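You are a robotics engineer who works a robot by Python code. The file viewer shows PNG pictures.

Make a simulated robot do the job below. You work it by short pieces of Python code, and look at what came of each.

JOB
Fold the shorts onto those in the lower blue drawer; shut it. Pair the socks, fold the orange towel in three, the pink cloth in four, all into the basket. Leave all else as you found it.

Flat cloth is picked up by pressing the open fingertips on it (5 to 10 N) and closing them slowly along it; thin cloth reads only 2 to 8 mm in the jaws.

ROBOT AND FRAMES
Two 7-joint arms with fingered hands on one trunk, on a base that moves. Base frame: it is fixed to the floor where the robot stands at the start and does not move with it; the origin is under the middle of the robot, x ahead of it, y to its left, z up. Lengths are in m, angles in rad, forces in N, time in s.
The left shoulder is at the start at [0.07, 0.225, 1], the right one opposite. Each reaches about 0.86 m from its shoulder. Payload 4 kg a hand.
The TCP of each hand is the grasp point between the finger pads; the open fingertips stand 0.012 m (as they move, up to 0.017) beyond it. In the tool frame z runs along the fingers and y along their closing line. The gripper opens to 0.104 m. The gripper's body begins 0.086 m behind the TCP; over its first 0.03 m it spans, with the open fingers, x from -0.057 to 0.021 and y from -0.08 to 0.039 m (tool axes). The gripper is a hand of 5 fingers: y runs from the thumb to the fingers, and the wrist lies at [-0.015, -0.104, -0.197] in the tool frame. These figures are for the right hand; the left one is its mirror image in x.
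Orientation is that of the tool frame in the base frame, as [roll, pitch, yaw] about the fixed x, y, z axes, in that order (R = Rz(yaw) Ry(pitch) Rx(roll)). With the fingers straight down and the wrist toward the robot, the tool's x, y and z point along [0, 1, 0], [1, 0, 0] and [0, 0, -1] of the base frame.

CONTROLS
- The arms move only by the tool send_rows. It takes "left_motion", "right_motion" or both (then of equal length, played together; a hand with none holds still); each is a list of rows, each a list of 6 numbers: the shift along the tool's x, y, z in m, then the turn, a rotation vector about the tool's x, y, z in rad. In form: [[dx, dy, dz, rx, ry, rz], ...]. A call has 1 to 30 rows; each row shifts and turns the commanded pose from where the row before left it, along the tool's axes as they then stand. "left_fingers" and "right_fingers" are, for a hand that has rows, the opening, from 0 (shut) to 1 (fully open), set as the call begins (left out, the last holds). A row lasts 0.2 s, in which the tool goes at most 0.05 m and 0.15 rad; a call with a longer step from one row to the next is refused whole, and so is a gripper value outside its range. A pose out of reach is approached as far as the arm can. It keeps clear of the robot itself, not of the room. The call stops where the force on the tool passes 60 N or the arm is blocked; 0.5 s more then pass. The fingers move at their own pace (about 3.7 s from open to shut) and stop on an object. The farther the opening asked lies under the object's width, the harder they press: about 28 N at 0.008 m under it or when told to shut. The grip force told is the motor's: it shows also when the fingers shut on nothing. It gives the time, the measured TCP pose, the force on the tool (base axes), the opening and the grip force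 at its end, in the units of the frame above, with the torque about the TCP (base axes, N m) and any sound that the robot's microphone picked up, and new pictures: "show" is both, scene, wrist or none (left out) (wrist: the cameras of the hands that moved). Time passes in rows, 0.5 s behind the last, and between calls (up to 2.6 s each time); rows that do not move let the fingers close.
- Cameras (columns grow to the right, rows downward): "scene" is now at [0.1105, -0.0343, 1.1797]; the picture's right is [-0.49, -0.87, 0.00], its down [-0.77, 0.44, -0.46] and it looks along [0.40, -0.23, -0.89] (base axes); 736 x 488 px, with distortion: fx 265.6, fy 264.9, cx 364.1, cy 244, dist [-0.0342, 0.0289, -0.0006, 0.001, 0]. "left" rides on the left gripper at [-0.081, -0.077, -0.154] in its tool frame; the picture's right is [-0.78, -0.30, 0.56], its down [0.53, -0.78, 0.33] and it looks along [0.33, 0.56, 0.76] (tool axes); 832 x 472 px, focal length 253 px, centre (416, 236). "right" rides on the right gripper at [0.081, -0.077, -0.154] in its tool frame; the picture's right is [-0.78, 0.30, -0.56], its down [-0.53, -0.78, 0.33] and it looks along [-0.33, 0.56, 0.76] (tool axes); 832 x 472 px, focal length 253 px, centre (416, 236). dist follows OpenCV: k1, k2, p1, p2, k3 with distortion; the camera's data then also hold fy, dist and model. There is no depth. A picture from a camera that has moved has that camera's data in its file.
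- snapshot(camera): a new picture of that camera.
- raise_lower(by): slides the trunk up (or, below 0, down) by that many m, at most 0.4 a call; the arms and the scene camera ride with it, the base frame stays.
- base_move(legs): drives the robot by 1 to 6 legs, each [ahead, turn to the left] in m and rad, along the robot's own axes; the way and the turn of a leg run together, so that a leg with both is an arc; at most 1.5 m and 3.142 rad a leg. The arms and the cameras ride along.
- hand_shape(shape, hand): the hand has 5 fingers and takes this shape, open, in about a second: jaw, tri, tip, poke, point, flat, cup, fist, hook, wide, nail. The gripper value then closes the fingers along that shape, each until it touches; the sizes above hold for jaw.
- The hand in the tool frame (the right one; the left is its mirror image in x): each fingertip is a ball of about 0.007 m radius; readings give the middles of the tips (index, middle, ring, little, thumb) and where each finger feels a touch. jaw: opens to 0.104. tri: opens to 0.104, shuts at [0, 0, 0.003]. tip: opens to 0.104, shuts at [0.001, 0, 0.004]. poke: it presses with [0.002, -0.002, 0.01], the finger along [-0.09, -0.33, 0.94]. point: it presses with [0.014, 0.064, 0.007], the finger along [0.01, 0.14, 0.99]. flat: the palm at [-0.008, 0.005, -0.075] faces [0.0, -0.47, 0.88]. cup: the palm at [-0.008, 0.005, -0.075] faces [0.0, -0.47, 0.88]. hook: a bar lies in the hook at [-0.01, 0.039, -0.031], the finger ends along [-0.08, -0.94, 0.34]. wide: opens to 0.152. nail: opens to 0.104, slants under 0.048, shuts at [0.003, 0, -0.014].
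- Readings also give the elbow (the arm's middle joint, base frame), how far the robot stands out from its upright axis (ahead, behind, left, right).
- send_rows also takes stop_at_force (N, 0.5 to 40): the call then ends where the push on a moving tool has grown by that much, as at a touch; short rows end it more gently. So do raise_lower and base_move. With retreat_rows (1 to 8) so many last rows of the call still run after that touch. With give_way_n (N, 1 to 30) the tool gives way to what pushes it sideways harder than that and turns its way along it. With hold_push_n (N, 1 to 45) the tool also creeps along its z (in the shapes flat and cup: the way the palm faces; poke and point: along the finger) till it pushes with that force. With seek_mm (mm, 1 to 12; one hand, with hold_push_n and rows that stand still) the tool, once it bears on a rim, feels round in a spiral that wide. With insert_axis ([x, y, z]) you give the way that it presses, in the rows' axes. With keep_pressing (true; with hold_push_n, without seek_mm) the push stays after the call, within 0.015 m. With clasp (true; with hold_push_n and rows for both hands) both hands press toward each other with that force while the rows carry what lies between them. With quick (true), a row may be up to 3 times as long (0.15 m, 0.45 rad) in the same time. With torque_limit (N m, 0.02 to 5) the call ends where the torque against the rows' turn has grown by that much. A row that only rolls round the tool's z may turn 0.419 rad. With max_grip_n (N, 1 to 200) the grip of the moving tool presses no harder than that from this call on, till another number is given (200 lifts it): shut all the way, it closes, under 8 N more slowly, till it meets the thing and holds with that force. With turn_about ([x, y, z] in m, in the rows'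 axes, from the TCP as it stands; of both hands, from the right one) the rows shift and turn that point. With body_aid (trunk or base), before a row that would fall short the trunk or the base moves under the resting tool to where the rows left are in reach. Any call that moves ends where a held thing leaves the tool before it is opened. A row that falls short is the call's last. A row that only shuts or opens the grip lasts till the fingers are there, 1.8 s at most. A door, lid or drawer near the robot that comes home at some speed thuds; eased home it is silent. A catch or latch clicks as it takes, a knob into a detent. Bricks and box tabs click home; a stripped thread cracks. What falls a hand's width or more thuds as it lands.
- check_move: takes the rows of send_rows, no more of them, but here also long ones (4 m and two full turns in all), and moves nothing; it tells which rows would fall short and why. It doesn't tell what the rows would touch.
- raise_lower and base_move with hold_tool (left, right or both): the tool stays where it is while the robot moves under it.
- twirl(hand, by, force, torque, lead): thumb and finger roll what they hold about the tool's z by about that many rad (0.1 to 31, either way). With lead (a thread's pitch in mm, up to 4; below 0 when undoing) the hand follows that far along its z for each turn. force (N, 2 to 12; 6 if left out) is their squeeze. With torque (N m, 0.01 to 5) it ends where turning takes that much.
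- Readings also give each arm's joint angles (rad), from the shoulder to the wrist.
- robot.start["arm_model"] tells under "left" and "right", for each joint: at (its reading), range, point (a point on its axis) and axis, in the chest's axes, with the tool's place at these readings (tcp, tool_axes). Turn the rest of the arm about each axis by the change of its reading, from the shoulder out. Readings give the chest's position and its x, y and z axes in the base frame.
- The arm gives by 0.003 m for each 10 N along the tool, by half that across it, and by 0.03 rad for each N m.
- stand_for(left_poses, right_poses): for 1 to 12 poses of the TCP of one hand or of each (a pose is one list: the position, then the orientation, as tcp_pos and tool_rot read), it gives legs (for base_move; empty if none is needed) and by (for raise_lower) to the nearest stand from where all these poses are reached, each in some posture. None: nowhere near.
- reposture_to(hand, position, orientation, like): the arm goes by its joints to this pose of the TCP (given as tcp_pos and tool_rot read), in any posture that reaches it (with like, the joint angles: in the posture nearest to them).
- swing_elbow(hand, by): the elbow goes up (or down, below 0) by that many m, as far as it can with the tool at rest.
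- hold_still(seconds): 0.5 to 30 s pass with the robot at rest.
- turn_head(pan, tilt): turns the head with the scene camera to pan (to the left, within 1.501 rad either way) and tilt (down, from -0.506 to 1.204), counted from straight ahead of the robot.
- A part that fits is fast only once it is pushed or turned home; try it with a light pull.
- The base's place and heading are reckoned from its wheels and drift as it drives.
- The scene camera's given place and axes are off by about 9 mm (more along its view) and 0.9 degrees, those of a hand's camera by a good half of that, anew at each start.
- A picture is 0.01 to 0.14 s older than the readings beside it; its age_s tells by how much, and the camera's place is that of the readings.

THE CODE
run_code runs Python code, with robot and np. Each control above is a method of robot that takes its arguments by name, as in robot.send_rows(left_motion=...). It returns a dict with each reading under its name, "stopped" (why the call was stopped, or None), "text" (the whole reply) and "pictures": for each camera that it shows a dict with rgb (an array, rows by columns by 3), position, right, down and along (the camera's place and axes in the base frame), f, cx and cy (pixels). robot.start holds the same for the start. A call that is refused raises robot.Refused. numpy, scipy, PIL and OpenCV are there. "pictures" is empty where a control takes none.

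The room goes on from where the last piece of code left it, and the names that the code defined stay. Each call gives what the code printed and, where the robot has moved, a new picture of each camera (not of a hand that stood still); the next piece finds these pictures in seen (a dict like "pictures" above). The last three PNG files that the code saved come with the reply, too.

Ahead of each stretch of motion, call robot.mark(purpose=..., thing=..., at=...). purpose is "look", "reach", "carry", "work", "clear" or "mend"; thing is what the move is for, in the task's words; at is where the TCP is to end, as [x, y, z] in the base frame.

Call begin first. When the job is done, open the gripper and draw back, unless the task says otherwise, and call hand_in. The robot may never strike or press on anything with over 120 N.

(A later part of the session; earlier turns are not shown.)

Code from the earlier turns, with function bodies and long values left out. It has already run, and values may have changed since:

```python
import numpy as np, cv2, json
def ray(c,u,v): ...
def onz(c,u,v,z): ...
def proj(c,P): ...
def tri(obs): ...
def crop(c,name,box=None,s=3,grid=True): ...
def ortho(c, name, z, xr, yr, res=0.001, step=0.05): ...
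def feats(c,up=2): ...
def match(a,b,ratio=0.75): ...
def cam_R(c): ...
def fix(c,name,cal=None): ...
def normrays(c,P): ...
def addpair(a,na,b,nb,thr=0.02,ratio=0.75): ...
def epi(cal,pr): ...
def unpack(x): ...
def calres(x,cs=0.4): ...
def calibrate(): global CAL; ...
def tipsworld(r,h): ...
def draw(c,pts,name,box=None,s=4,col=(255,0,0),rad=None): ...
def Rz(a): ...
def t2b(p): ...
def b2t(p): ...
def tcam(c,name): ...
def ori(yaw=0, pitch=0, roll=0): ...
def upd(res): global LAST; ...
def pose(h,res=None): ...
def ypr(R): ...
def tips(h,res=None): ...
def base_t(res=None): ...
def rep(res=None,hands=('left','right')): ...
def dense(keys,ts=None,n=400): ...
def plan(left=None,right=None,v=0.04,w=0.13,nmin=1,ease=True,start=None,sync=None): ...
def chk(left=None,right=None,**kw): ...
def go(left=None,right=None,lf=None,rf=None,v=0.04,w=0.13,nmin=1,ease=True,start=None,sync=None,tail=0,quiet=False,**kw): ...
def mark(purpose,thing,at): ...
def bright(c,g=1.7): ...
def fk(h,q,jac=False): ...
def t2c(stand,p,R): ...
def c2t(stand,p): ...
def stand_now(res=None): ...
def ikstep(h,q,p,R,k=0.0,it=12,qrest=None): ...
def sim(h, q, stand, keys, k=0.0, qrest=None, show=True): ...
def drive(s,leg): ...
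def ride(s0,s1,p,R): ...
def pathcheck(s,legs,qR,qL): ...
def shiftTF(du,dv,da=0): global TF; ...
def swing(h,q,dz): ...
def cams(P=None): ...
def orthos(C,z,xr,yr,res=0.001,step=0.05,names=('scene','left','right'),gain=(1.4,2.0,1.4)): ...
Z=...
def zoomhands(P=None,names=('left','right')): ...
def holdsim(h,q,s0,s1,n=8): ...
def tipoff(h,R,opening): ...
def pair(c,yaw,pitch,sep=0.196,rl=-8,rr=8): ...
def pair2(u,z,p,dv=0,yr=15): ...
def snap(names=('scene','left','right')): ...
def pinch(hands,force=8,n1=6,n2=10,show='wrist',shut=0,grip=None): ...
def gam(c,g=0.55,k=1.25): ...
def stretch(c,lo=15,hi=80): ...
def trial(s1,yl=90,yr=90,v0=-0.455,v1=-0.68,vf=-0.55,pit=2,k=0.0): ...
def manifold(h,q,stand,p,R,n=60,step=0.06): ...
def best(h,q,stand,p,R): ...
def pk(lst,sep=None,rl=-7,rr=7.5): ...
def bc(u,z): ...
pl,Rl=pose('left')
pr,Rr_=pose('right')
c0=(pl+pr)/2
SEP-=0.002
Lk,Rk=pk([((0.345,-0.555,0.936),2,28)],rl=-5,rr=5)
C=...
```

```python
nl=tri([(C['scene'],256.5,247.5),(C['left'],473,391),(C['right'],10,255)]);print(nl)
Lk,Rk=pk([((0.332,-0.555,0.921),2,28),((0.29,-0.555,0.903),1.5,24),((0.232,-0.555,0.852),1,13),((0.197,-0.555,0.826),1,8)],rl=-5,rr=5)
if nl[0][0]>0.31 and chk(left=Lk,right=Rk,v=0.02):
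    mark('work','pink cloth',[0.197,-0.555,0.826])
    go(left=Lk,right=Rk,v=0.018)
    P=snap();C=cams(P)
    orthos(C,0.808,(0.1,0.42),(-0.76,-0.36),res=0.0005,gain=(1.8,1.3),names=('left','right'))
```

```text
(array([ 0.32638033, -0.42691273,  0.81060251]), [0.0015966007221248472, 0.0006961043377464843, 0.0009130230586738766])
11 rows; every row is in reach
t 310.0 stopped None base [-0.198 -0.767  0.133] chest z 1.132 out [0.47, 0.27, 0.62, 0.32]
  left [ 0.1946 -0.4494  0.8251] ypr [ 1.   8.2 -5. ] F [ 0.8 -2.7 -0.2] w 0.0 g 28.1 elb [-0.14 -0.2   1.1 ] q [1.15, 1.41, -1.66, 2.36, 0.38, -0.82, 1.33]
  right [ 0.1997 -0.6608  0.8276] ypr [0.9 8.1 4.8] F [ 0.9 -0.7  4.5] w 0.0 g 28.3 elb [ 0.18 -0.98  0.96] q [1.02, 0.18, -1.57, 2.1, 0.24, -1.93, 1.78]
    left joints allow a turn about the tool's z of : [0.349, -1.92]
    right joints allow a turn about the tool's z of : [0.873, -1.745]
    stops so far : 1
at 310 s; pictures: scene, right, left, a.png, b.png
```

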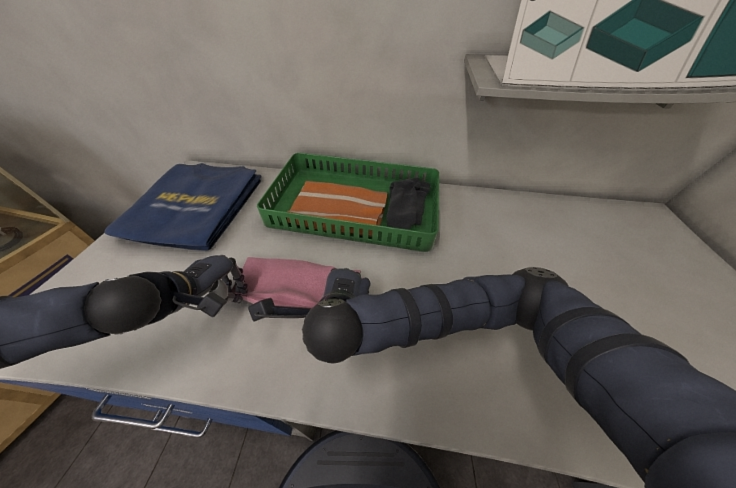

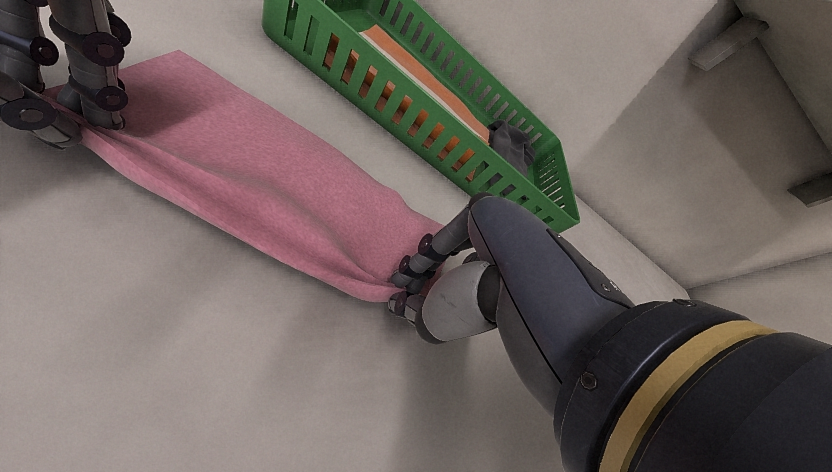

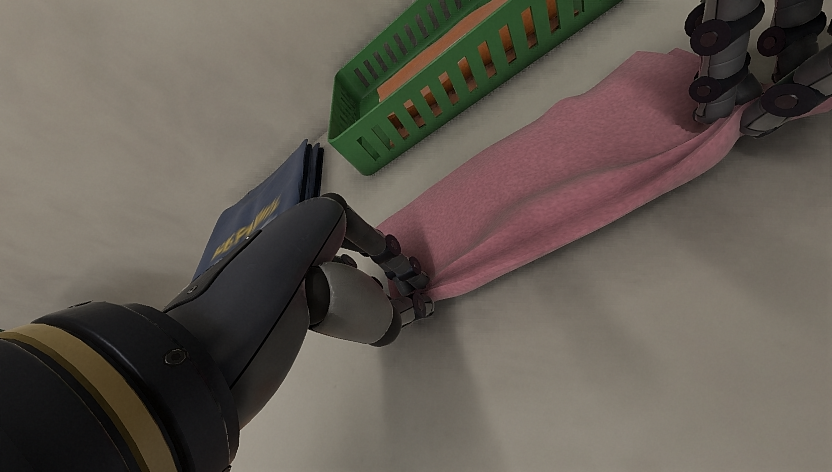

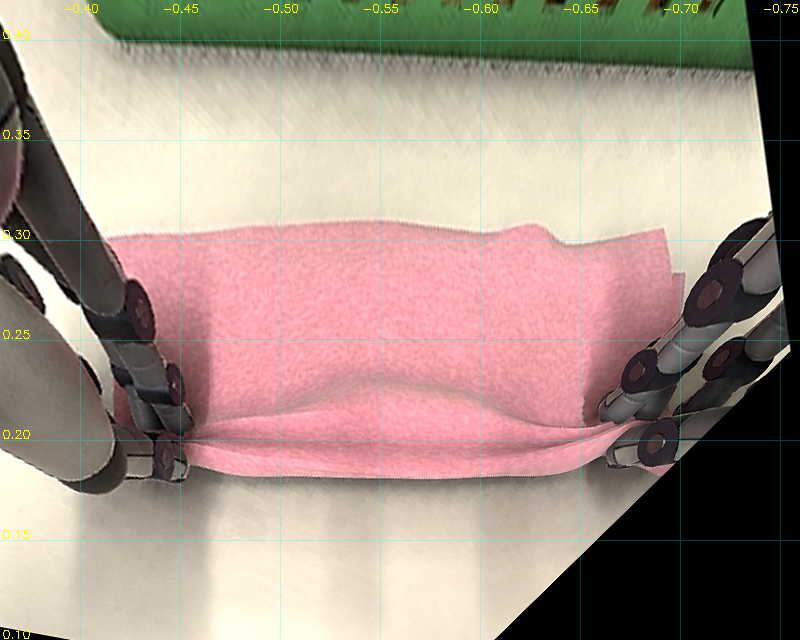

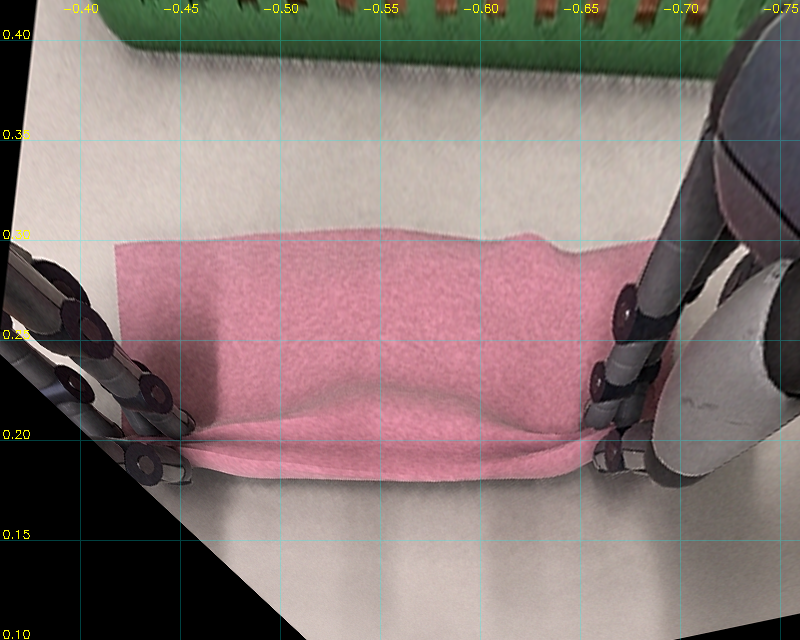

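```python
Lk,Rk=pk([((0.173,-0.555,0.823),0,4)],rl=-5,rr=5)
if chk(left=Lk,right=Rk,v=0.01):
    mark('work','pink cloth',[0.173,-0.555,0.823])
    go(left=Lk,right=Rk,v=0.01)
    P=snap();C=cams(P)
    orthos(C,0.808,(0.1,0.42),(-0.76,-0.36),res=0.0005,gain=(1.8,1.3),names=('left','right'))
```

```text
5 rows; every row is in reach
t 311.5 stopped None base [-0.198 -0.767  0.133] chest z 1.132 out [0.46, 0.27, 0.62, 0.32]
  left [ 0.1736 -0.4493  0.8232] ypr [ 0.2  4.  -4.7] F [ 2.4 -2.8  1.8] w 0.0 g 28.0 elb [-0.15 -0.2   1.11] q [1.16, 1.44, -1.66, 2.39, 0.5, -0.85, 1.24]
  right [ 0.1729 -0.6612  0.8243] ypr [-0.1  3.9  5.4] F [ 2.1 -1.2  5.9] w 0.0 g 27.4 elb [ 0.17 -0.97  0.95] q [0.97, 0.16, -1.54, 2.13, 0.28, -1.98, 1.8]
    left joints allow a turn about the tool's z of : [0.349, -1.92]
    right joints allow a turn about the tool's z of : [0.0, -1.745]
    stops so far : 1
at 311 s; pictures: scene, right, left, a.png, b.png
```

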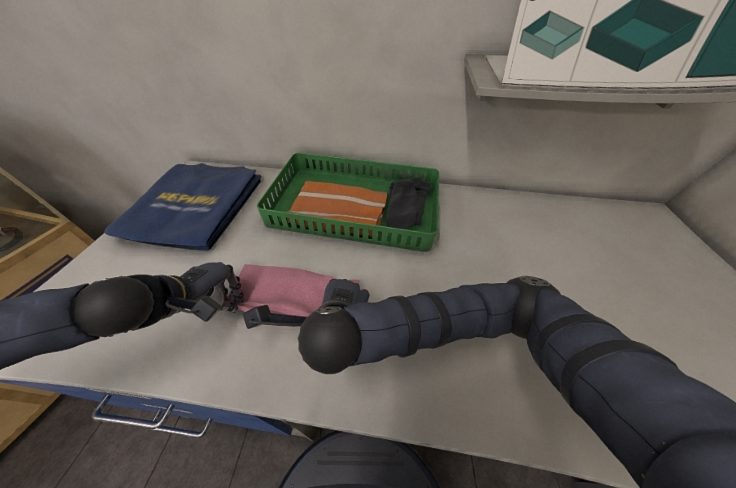

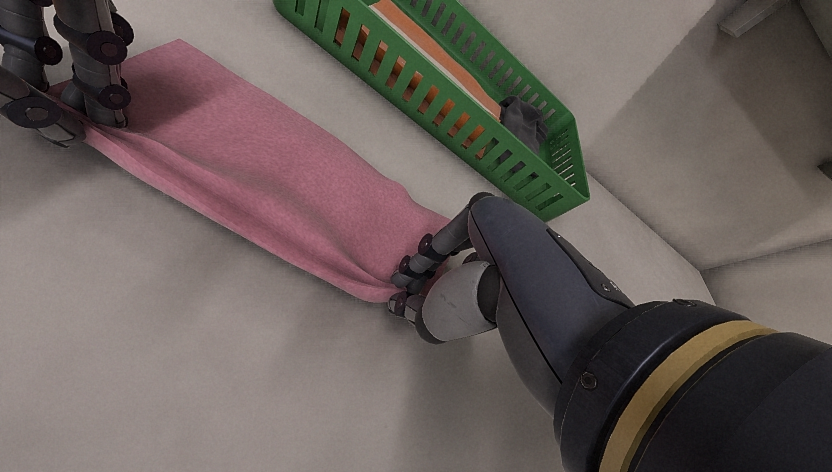

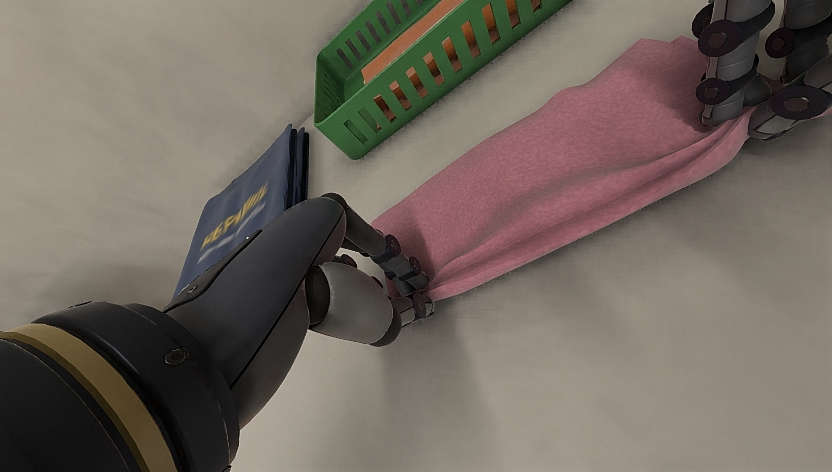

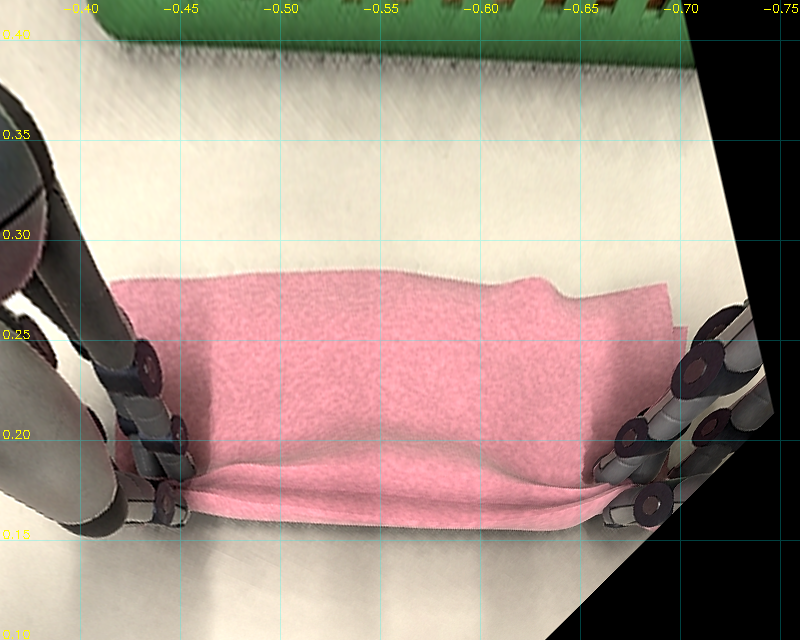

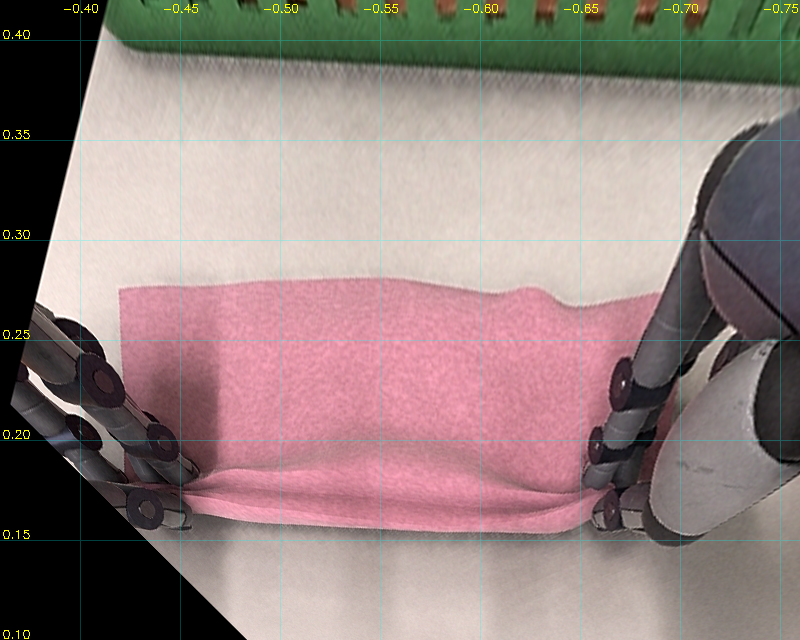

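```python
mark('clear','pink cloth',[0.173,-0.555,0.823])
upd(robot.send_rows(left_motion=Z*6,right_motion=Z*6,left_fingers=0.45,right_fingers=0.45,show='wrist'));rep()
P=snap();C=cams(P)
orthos(C,0.808,(0.1,0.42),(-0.76,-0.36),res=0.0005,gain=(1.8,1.3),names=('left','right'))
```

```text
t 314.4 stopped None base [-0.198 -0.767  0.133] chest z 1.1319 out [0.48, 0.27, 0.62, 0.32]
  left [ 0.1737 -0.449   0.8232] ypr [ 0.   3.9 -4.7] F [ 0.9 -2.5  0.7] w 0.0462 g 0.1 elb [-0.15 -0.2   1.11] q [1.17, 1.44, -1.66, 2.39, 0.5, -0.85, 1.24]
  right [ 0.1732 -0.661   0.8257] ypr [0.  3.6 5.3] F [-1.9  0.3 -1.2] w 0.0473 g 0.2 elb [ 0.17 -0.97  0.95] q [0.97, 0.16, -1.53, 2.13, 0.28, -1.98, 1.8]
    left_mean force : [0.49, -2.8, 1.09]
    right_mean force : [-1.85, 0.62, -0.8]
    left joints allow a turn about the tool's z of : [0.349, -1.92]
    right joints allow a turn about the tool's z of : [0.0, -1.745]
    stops so far : 1
at 314 s; pictures: scene, right, left, a.png, b.png
```

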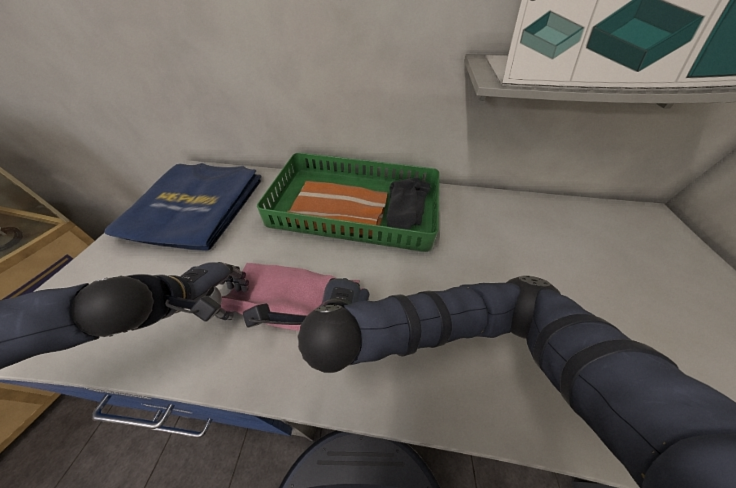

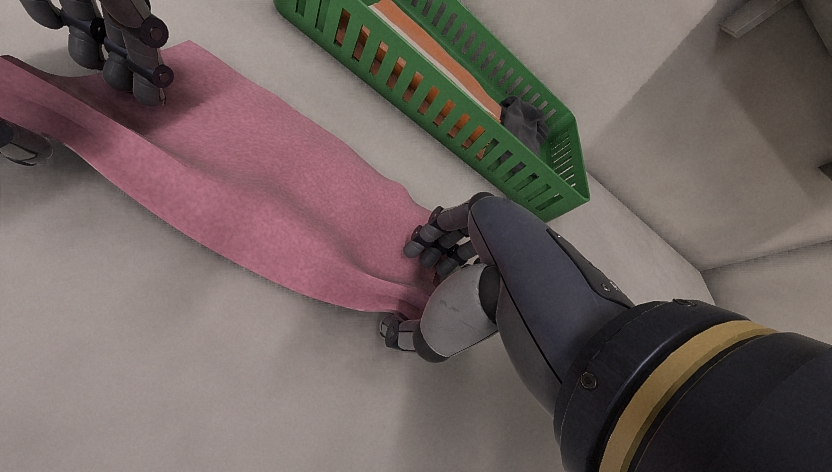

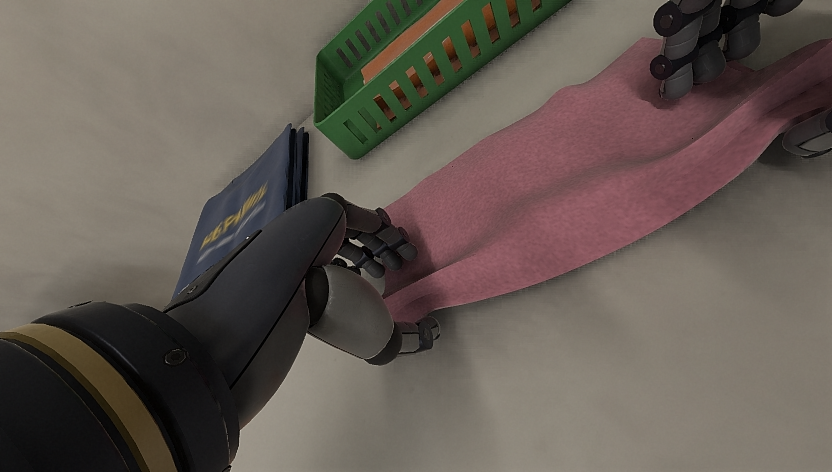

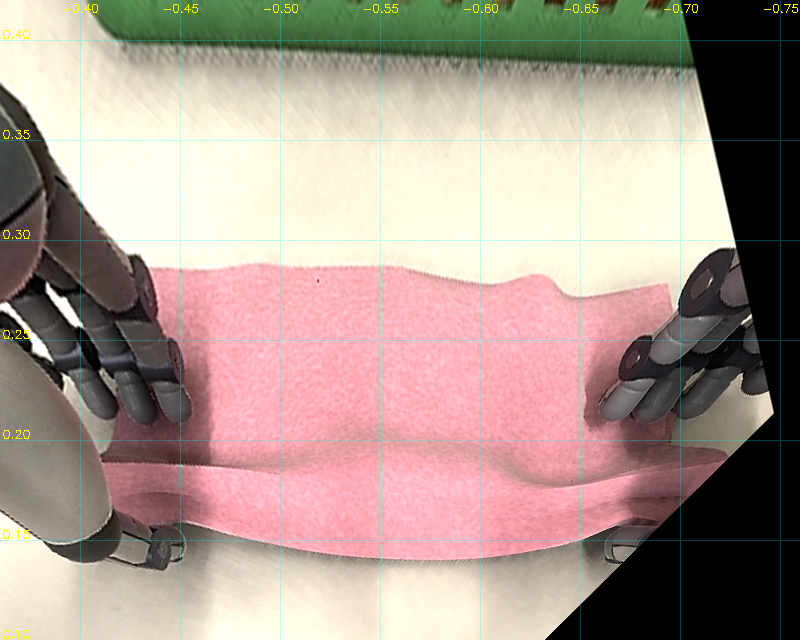

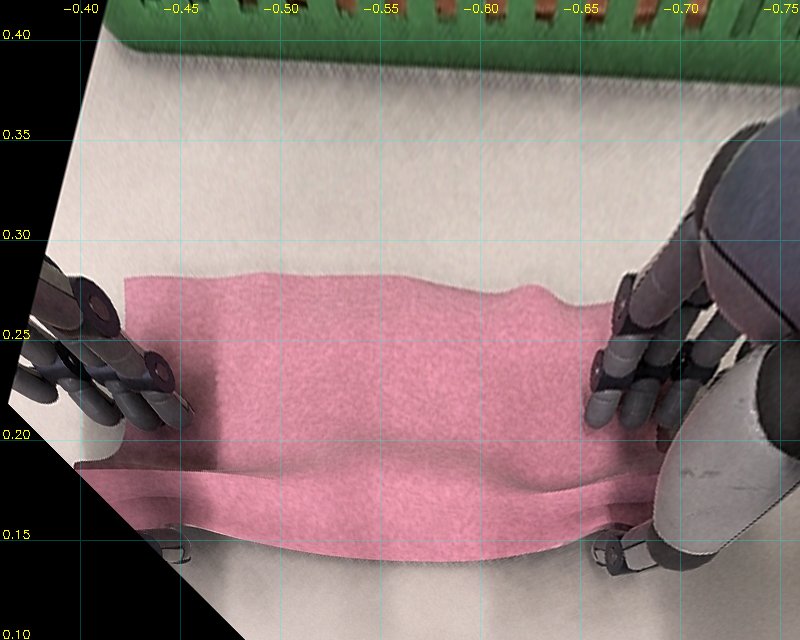

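```python
Lk,Rk=pk([((0.155,-0.555,0.8275),-1,-9),((0.13,-0.555,0.8305),-2,-17),((0.098,-0.555,0.8315),-3,-21)],rl=-5,rr=5)
# keep the hands side by side along v while they yaw a little
Lk=[(np.array([p[0]-(p[0]-r[0][0])/2,p[1],p[2]]),R) for (p,R),r in zip(Lk,Rk)]
Rk=[(np.array([l[0][0],p[1],p[2]]),R) for (p,R),l in zip(Rk,Lk)]
print([np.round(p+tipoff('left',R,0.45),4) for p,R in Lk])
if chk(left=Lk,right=Rk,v=0.012,w=0.1):
    mark('work','pink cloth',[0.098,-0.555,0.83])
    go(left=Lk,right=Rk,v=0.012,w=0.1)
    P=snap();C=cams(P)
    orthos(C,0.808,(0.05,0.37),(-0.76,-0.36),res=0.0005,gain=(1.4,1.8,1.3))
```

```text
[array([ 0.1844, -0.447 ,  0.8186]), array([ 0.1579, -0.4475,  0.8176]), array([ 0.125 , -0.448 ,  0.8166])]
9 rows; every row is in reach
t 316.7 stopped None base [-0.198 -0.767  0.133] chest z 1.1316 out [0.44, 0.27, 0.62, 0.32]
  left [ 0.0975 -0.4489  0.8312] ypr [ -2.8 -20.9  -5.2] F [ 0.7 -2.9  0.8] w 0.0462 g 0.0 elb [-0.15 -0.2   1.11] q [1.3, 1.45, -1.62, 2.4, 1.15, -1.13, 0.88]
  right [ 0.0973 -0.6611  0.8279] ypr [ -3.1 -20.5   4.7] F [ 1.3 -0.1  5.7] w 0.047 g 0.0 elb [ 0.2  -0.97  0.99] q [1.11, 0.14, -1.52, 2.14, 0.88, -1.88, 2.09]
    left joints allow a turn about the tool's z of : [3.84, -1.92]
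    right joints allow a turn about the tool's z of : [0.873, -4.887]
    stops so far : 1
at 317 s; pictures: scene, right, left, a.png, b.png, c.png
```

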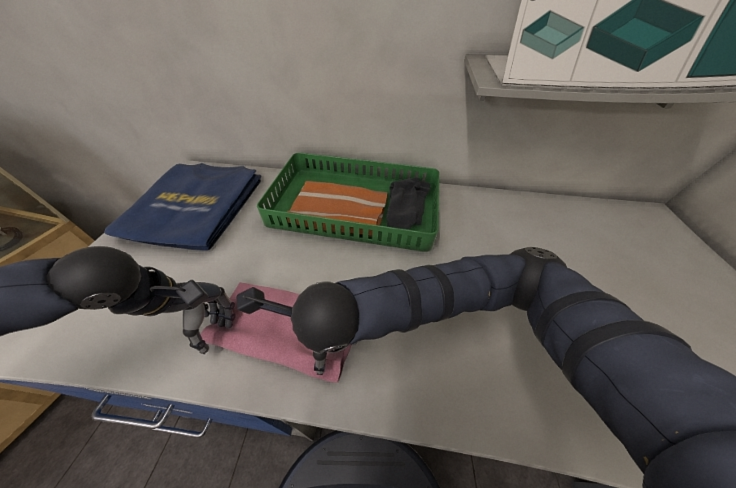

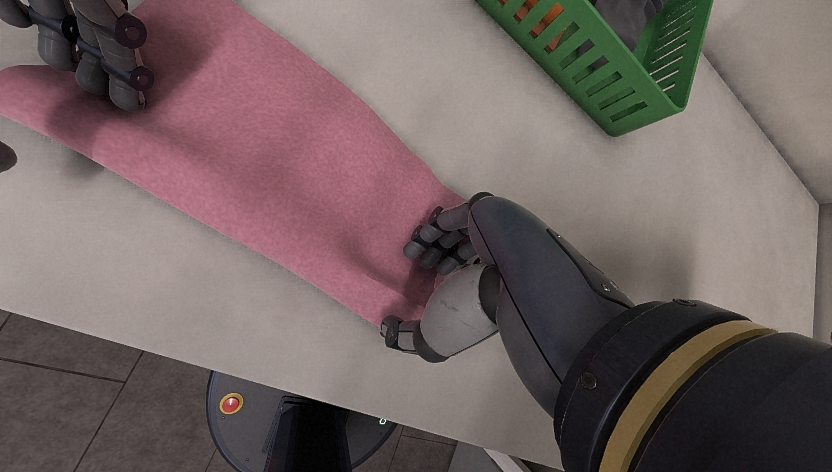

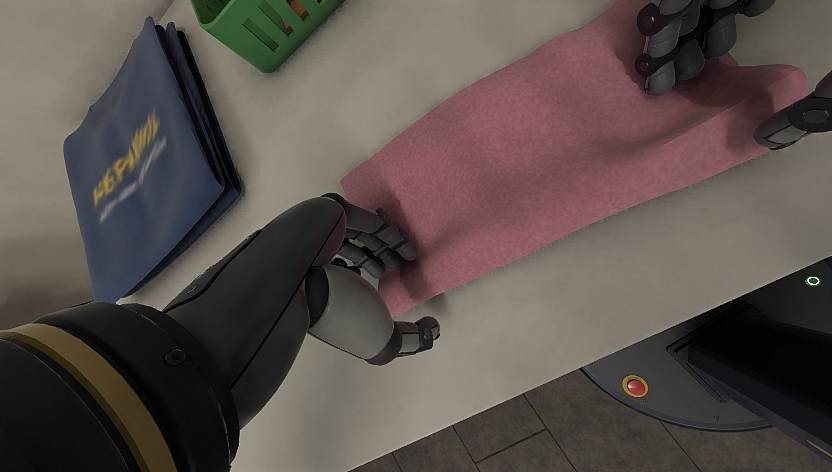

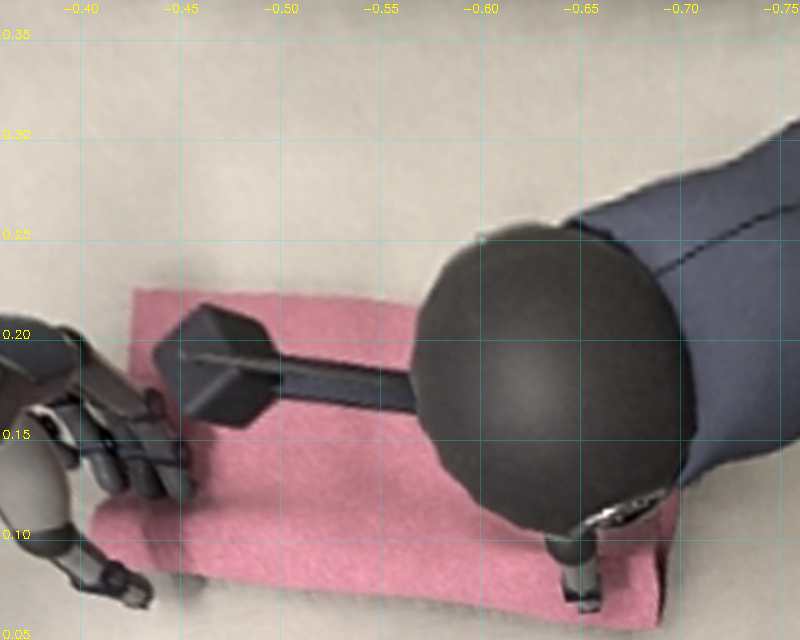

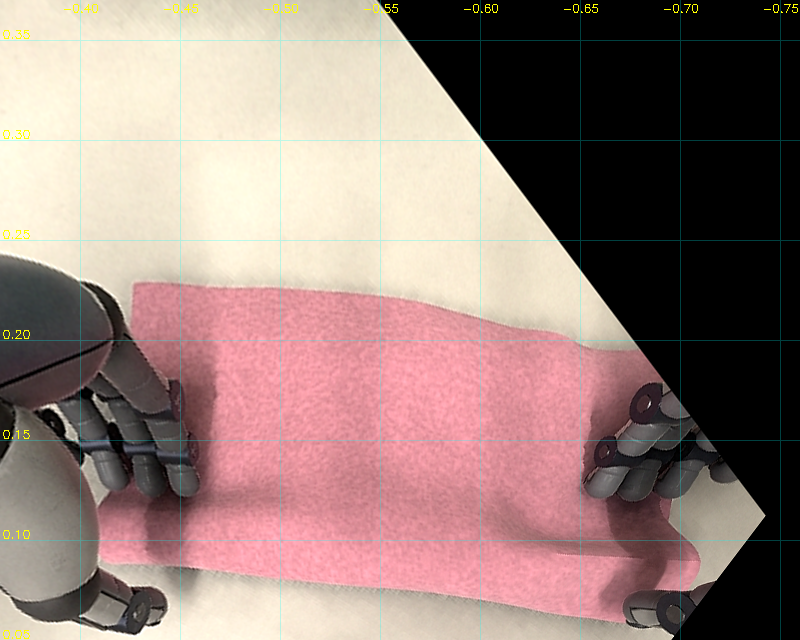

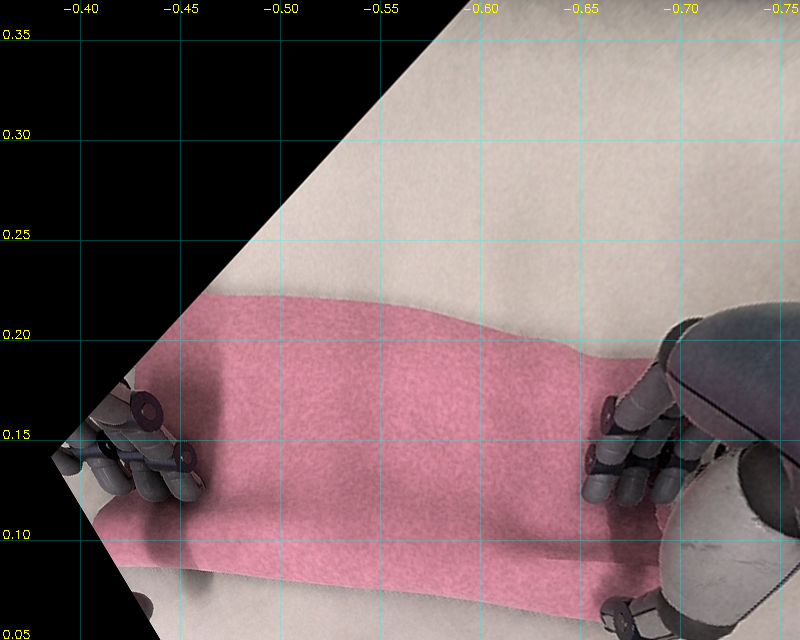

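```python
pl,Rl=pose('left');pr,Rr_=pose('right')
Lk=[(pl+[0.012,0,0.03],ori(-6,-20,-5)),((0.14,-0.46,0.885),ori(-35,-10,-3)),((0.155,-0.48,0.895),ori(-70,0,0))]
Rk=[(pr+[0.012,-0.004,0.033],ori(-2,-19,5)),((0.17,-0.77,0.90),ori(3,-8,4)),((0.25,-0.90,0.93),ori(8,2,3))]
if chk(left=Lk,right=Rk):
    mark('reach','pink cloth',[0.14,-0.56,0.82])
    go(left=Lk,right=Rk,lf=0.55)
    P=snap();C=cams(P)
    orthos(C,0.808,(0.0,0.30),(-0.76,-0.36),res=0.0004,gain=(1.4,1.8),names=('scene','left'))
```

```text
12 rows; every row is in reach
t 319.7 stopped None base [-0.198 -0.767  0.133] chest z 1.1346 out [0.49, 0.27, 0.61, 0.58]
  left [ 0.1558 -0.4806  0.8955] ypr [-70.2  -0.    0. ] F [ 0.9 -1.2 -1. ] w 0.0568 g 0.1 elb [-0.12 -0.2   1.12] q [1.35, 1.38, -1.47, 2.17, 1.87, -0.97, -0.71]
  right [ 0.2505 -0.9     0.9275] ypr [7.9 1.9 3.2] F [-0.2 -1.9  0.9] w 0.0478 g 0.0 elb [ 0.09 -1.25  1.13] q [1.54, 1.14, -1.6, 2.48, 0.86, -1.36, 1.43]
    left joints allow a turn about the tool's z of : [2.967, -0.873]
    right joints allow a turn about the tool's z of : [1.571, -4.189]
    stops so far : 1
at 320 s; pictures: scene, right, left, a.png, b.png
```

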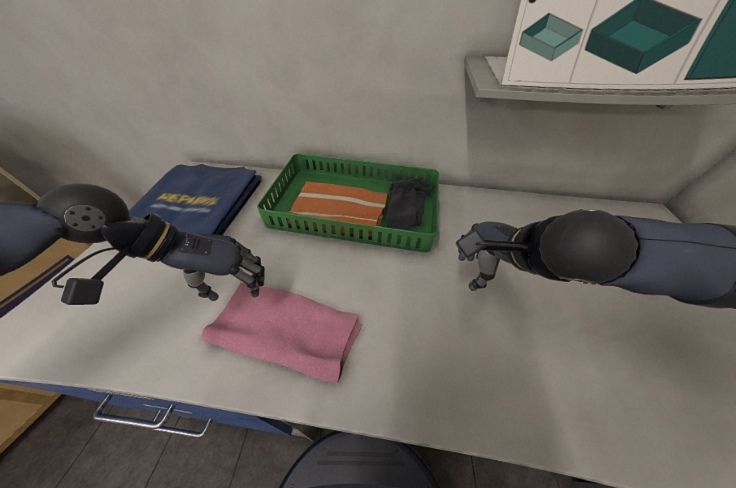

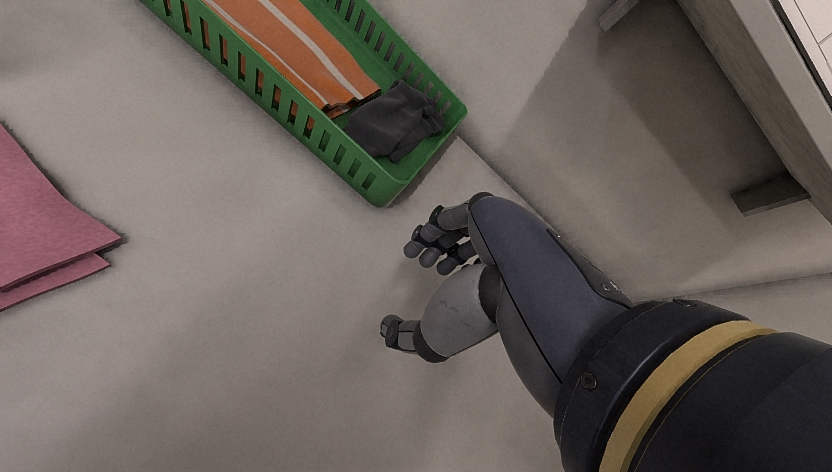

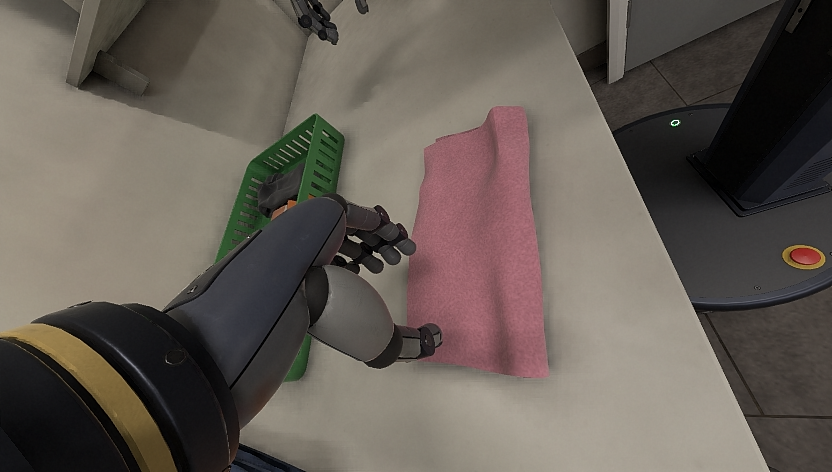

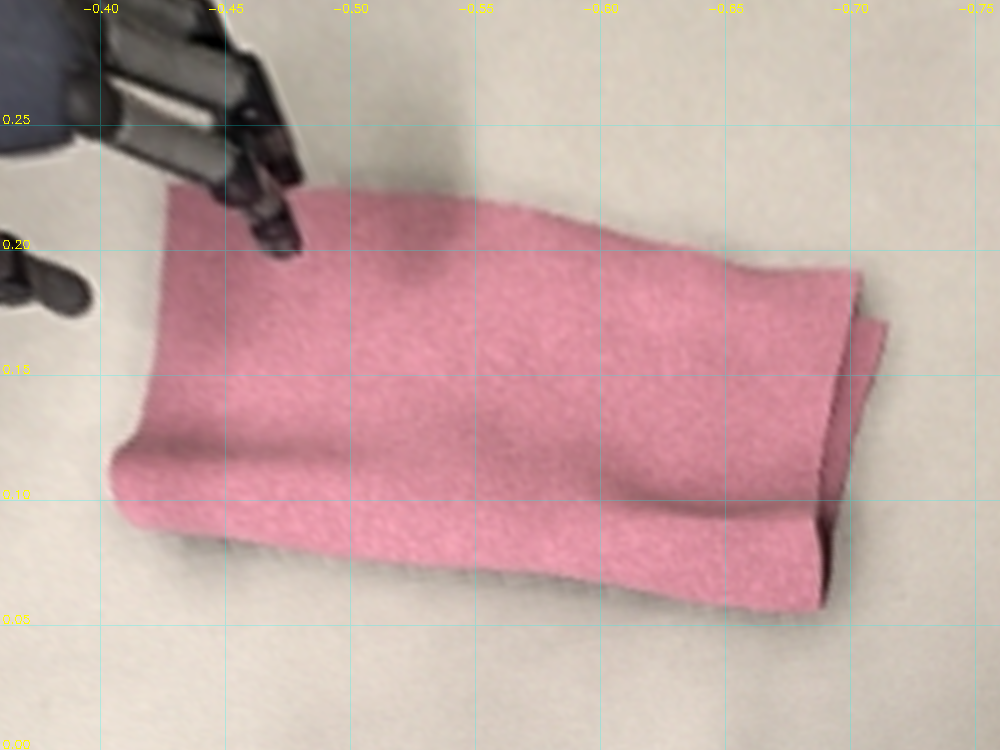

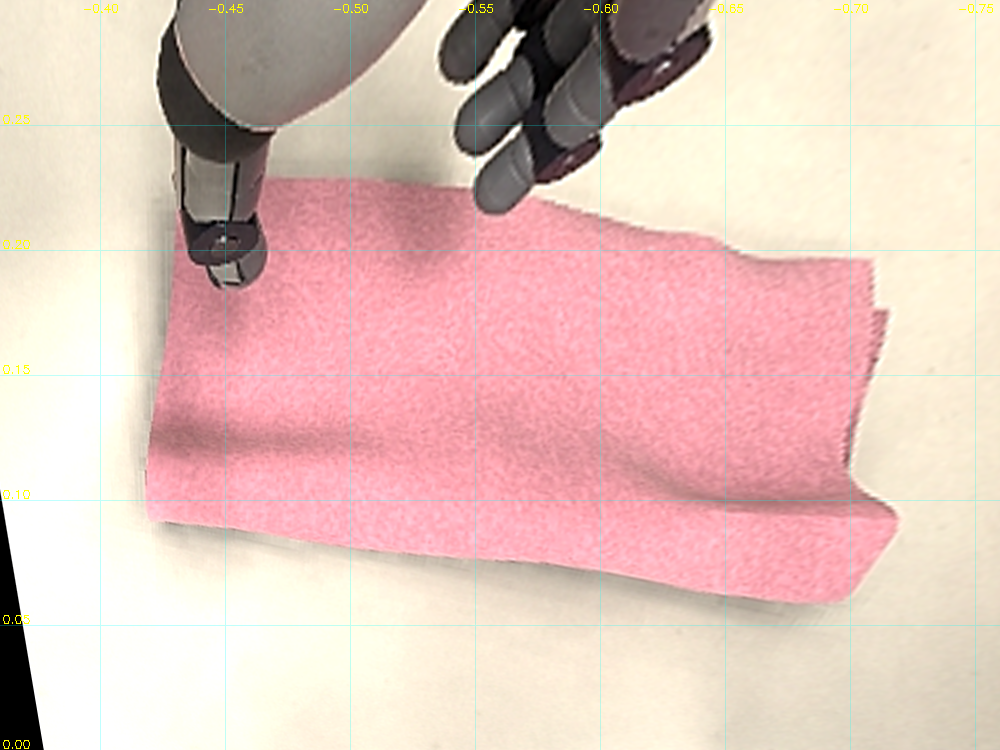

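```python
RL=ori(-96,1,0)
Lk=[((0.118,-0.548,0.865),ori(-92,1,0)),((0.107,-0.558,0.835),RL),((0.102,-0.559,0.8265),RL)]
L2=[((0.078,-0.5565,0.8265),RL),((0.076,-0.556,0.845),RL),((0.10,-0.558,0.868),RL)]
if chk(left=Lk+L2,v=0.03):
    mark('work','pink cloth',[0.078,-0.556,0.827])
    go(left=Lk,lf=0.95,v=0.02,quiet=True);print(np.round(tips('left'),4))
    go(left=L2[:1],v=0.008)
    P=snap();C=cams(P)
    orthos(C,0.808,(0.0,0.30),(-0.76,-0.36),res=0.0004,gain=(1.4,1.8),names=('scene','left'))
```

```text
9 rows; every row is in reach
[[ 0.0886 -0.6148  0.8239]
 [ 0.1064 -0.6161  0.8229]
 [ 0.1226 -0.6183  0.8264]
 [ 0.1377 -0.6145  0.8426]
 [ 0.1074 -0.5026  0.8224]]
t 323.2 stopped None base [-0.198 -0.767  0.133] chest z 1.1316 out [0.49, 0.27, 0.6, 0.58]
  left [ 0.0779 -0.5564  0.8266] ypr [-96.    0.9  -0.2] F [ 1.9 -3.3  0.9] w 0.096 g 0.0 elb [-0.08 -0.21  1.09] q [1.22, 1.25, -1.61, 2.31, 1.77, -0.92, -0.94]
    left joints allow a turn about the tool's z of : [3.316, -0.524]
    stops so far : 1
at 323 s; pictures: scene, left, a.png, b.png
```

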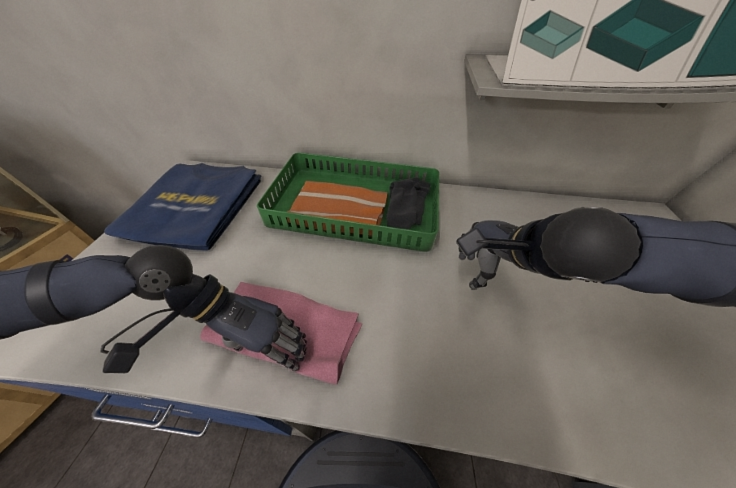

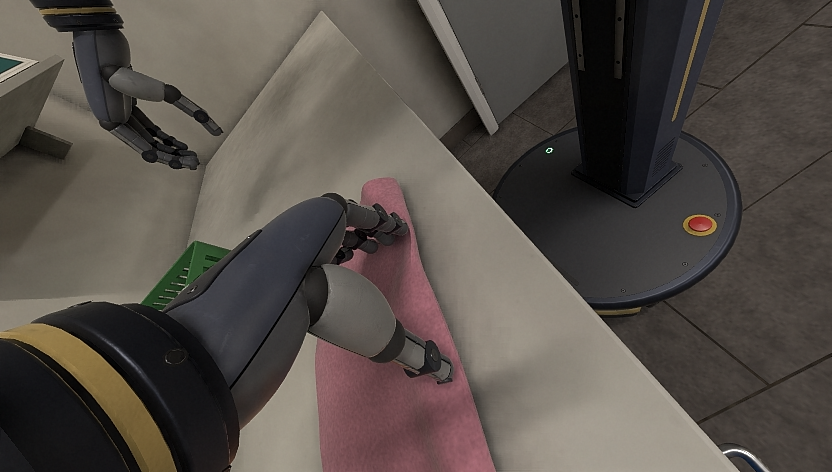

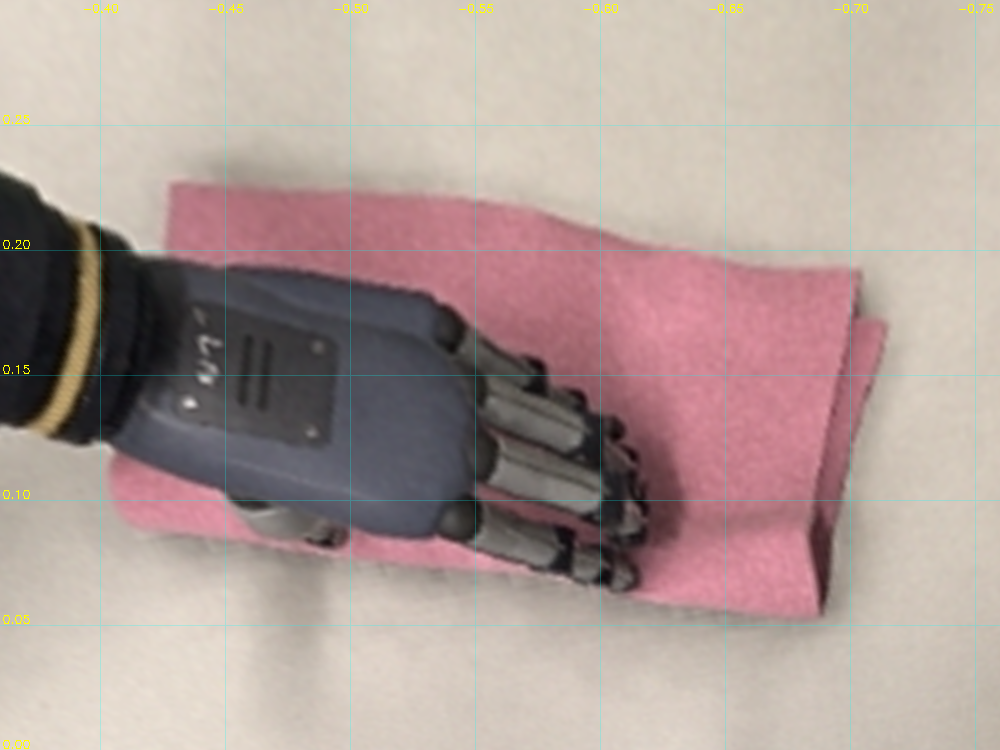

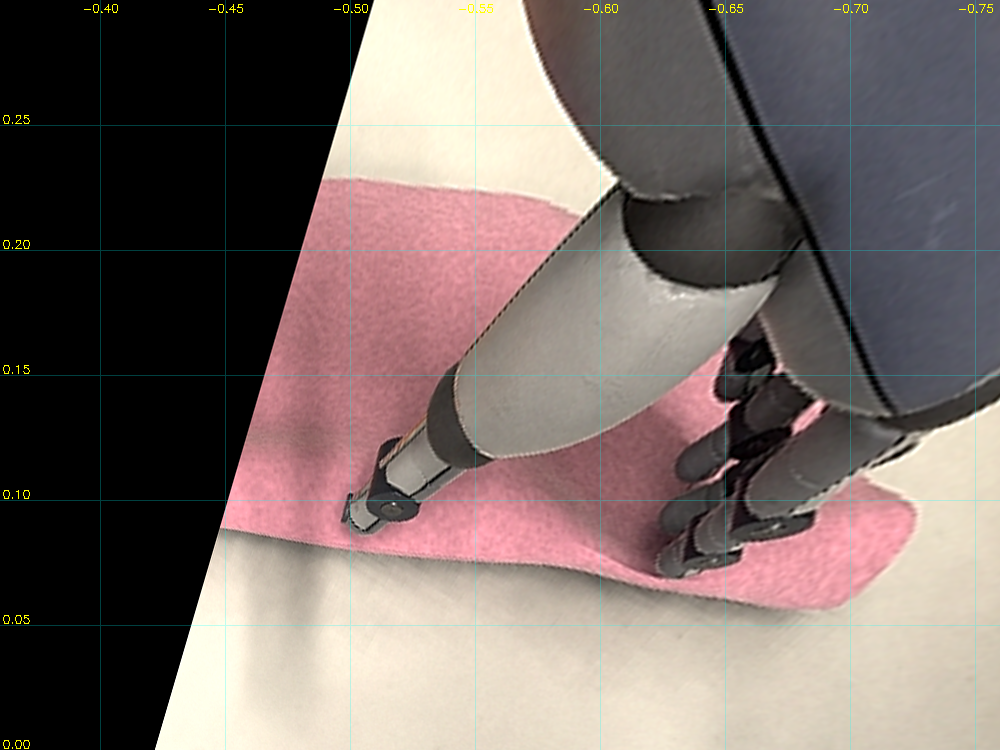

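```python
RL=ori(-97,1.5,-3)
Lk=[((0.081,-0.557,0.848),ori(-96,1,0)),((0.11,-0.562,0.858),ori(-97,1.5,-2)),((0.13,-0.566,0.845),RL),((0.131,-0.566,0.827),RL)]
if chk(left=Lk,v=0.02):
    mark('reach','pink cloth',[0.131,-0.566,0.82])
    go(left=Lk,lf=0.55,v=0.018)
    P=snap();C=cams(P);print(np.round(tips('left'),4))
    orthos(C,0.808,(0.0,0.30),(-0.76,-0.36),res=0.0004,gain=(1.4,1.8),names=('scene','left'))
```

```text
7 rows; every row is in reach
t 324.8 stopped None base [-0.198 -0.767  0.133] chest z 1.1312 out [0.49, 0.27, 0.57, 0.58]
  left [ 0.1316 -0.5665  0.8273] ypr [-97.3   1.7  -2.6] F [ 0.5 -1.8 -0.2] w 0.0573 g 0.0 elb [-0.03 -0.23  1.08] q [1.26, 1.08, -1.58, 2.1, 1.89, -1.0, -1.0]
    left joints allow a turn about the tool's z of : [2.793, -1.222]
    stops so far : 1
[[ 0.1212 -0.6004  0.8244]
 [ 0.1376 -0.6031  0.8237]
 [ 0.155  -0.6063  0.8268]
 [ 0.169  -0.6091  0.838 ]
 [ 0.1361 -0.531   0.8234]]
at 325 s; pictures: scene, left, a.png, b.png
```

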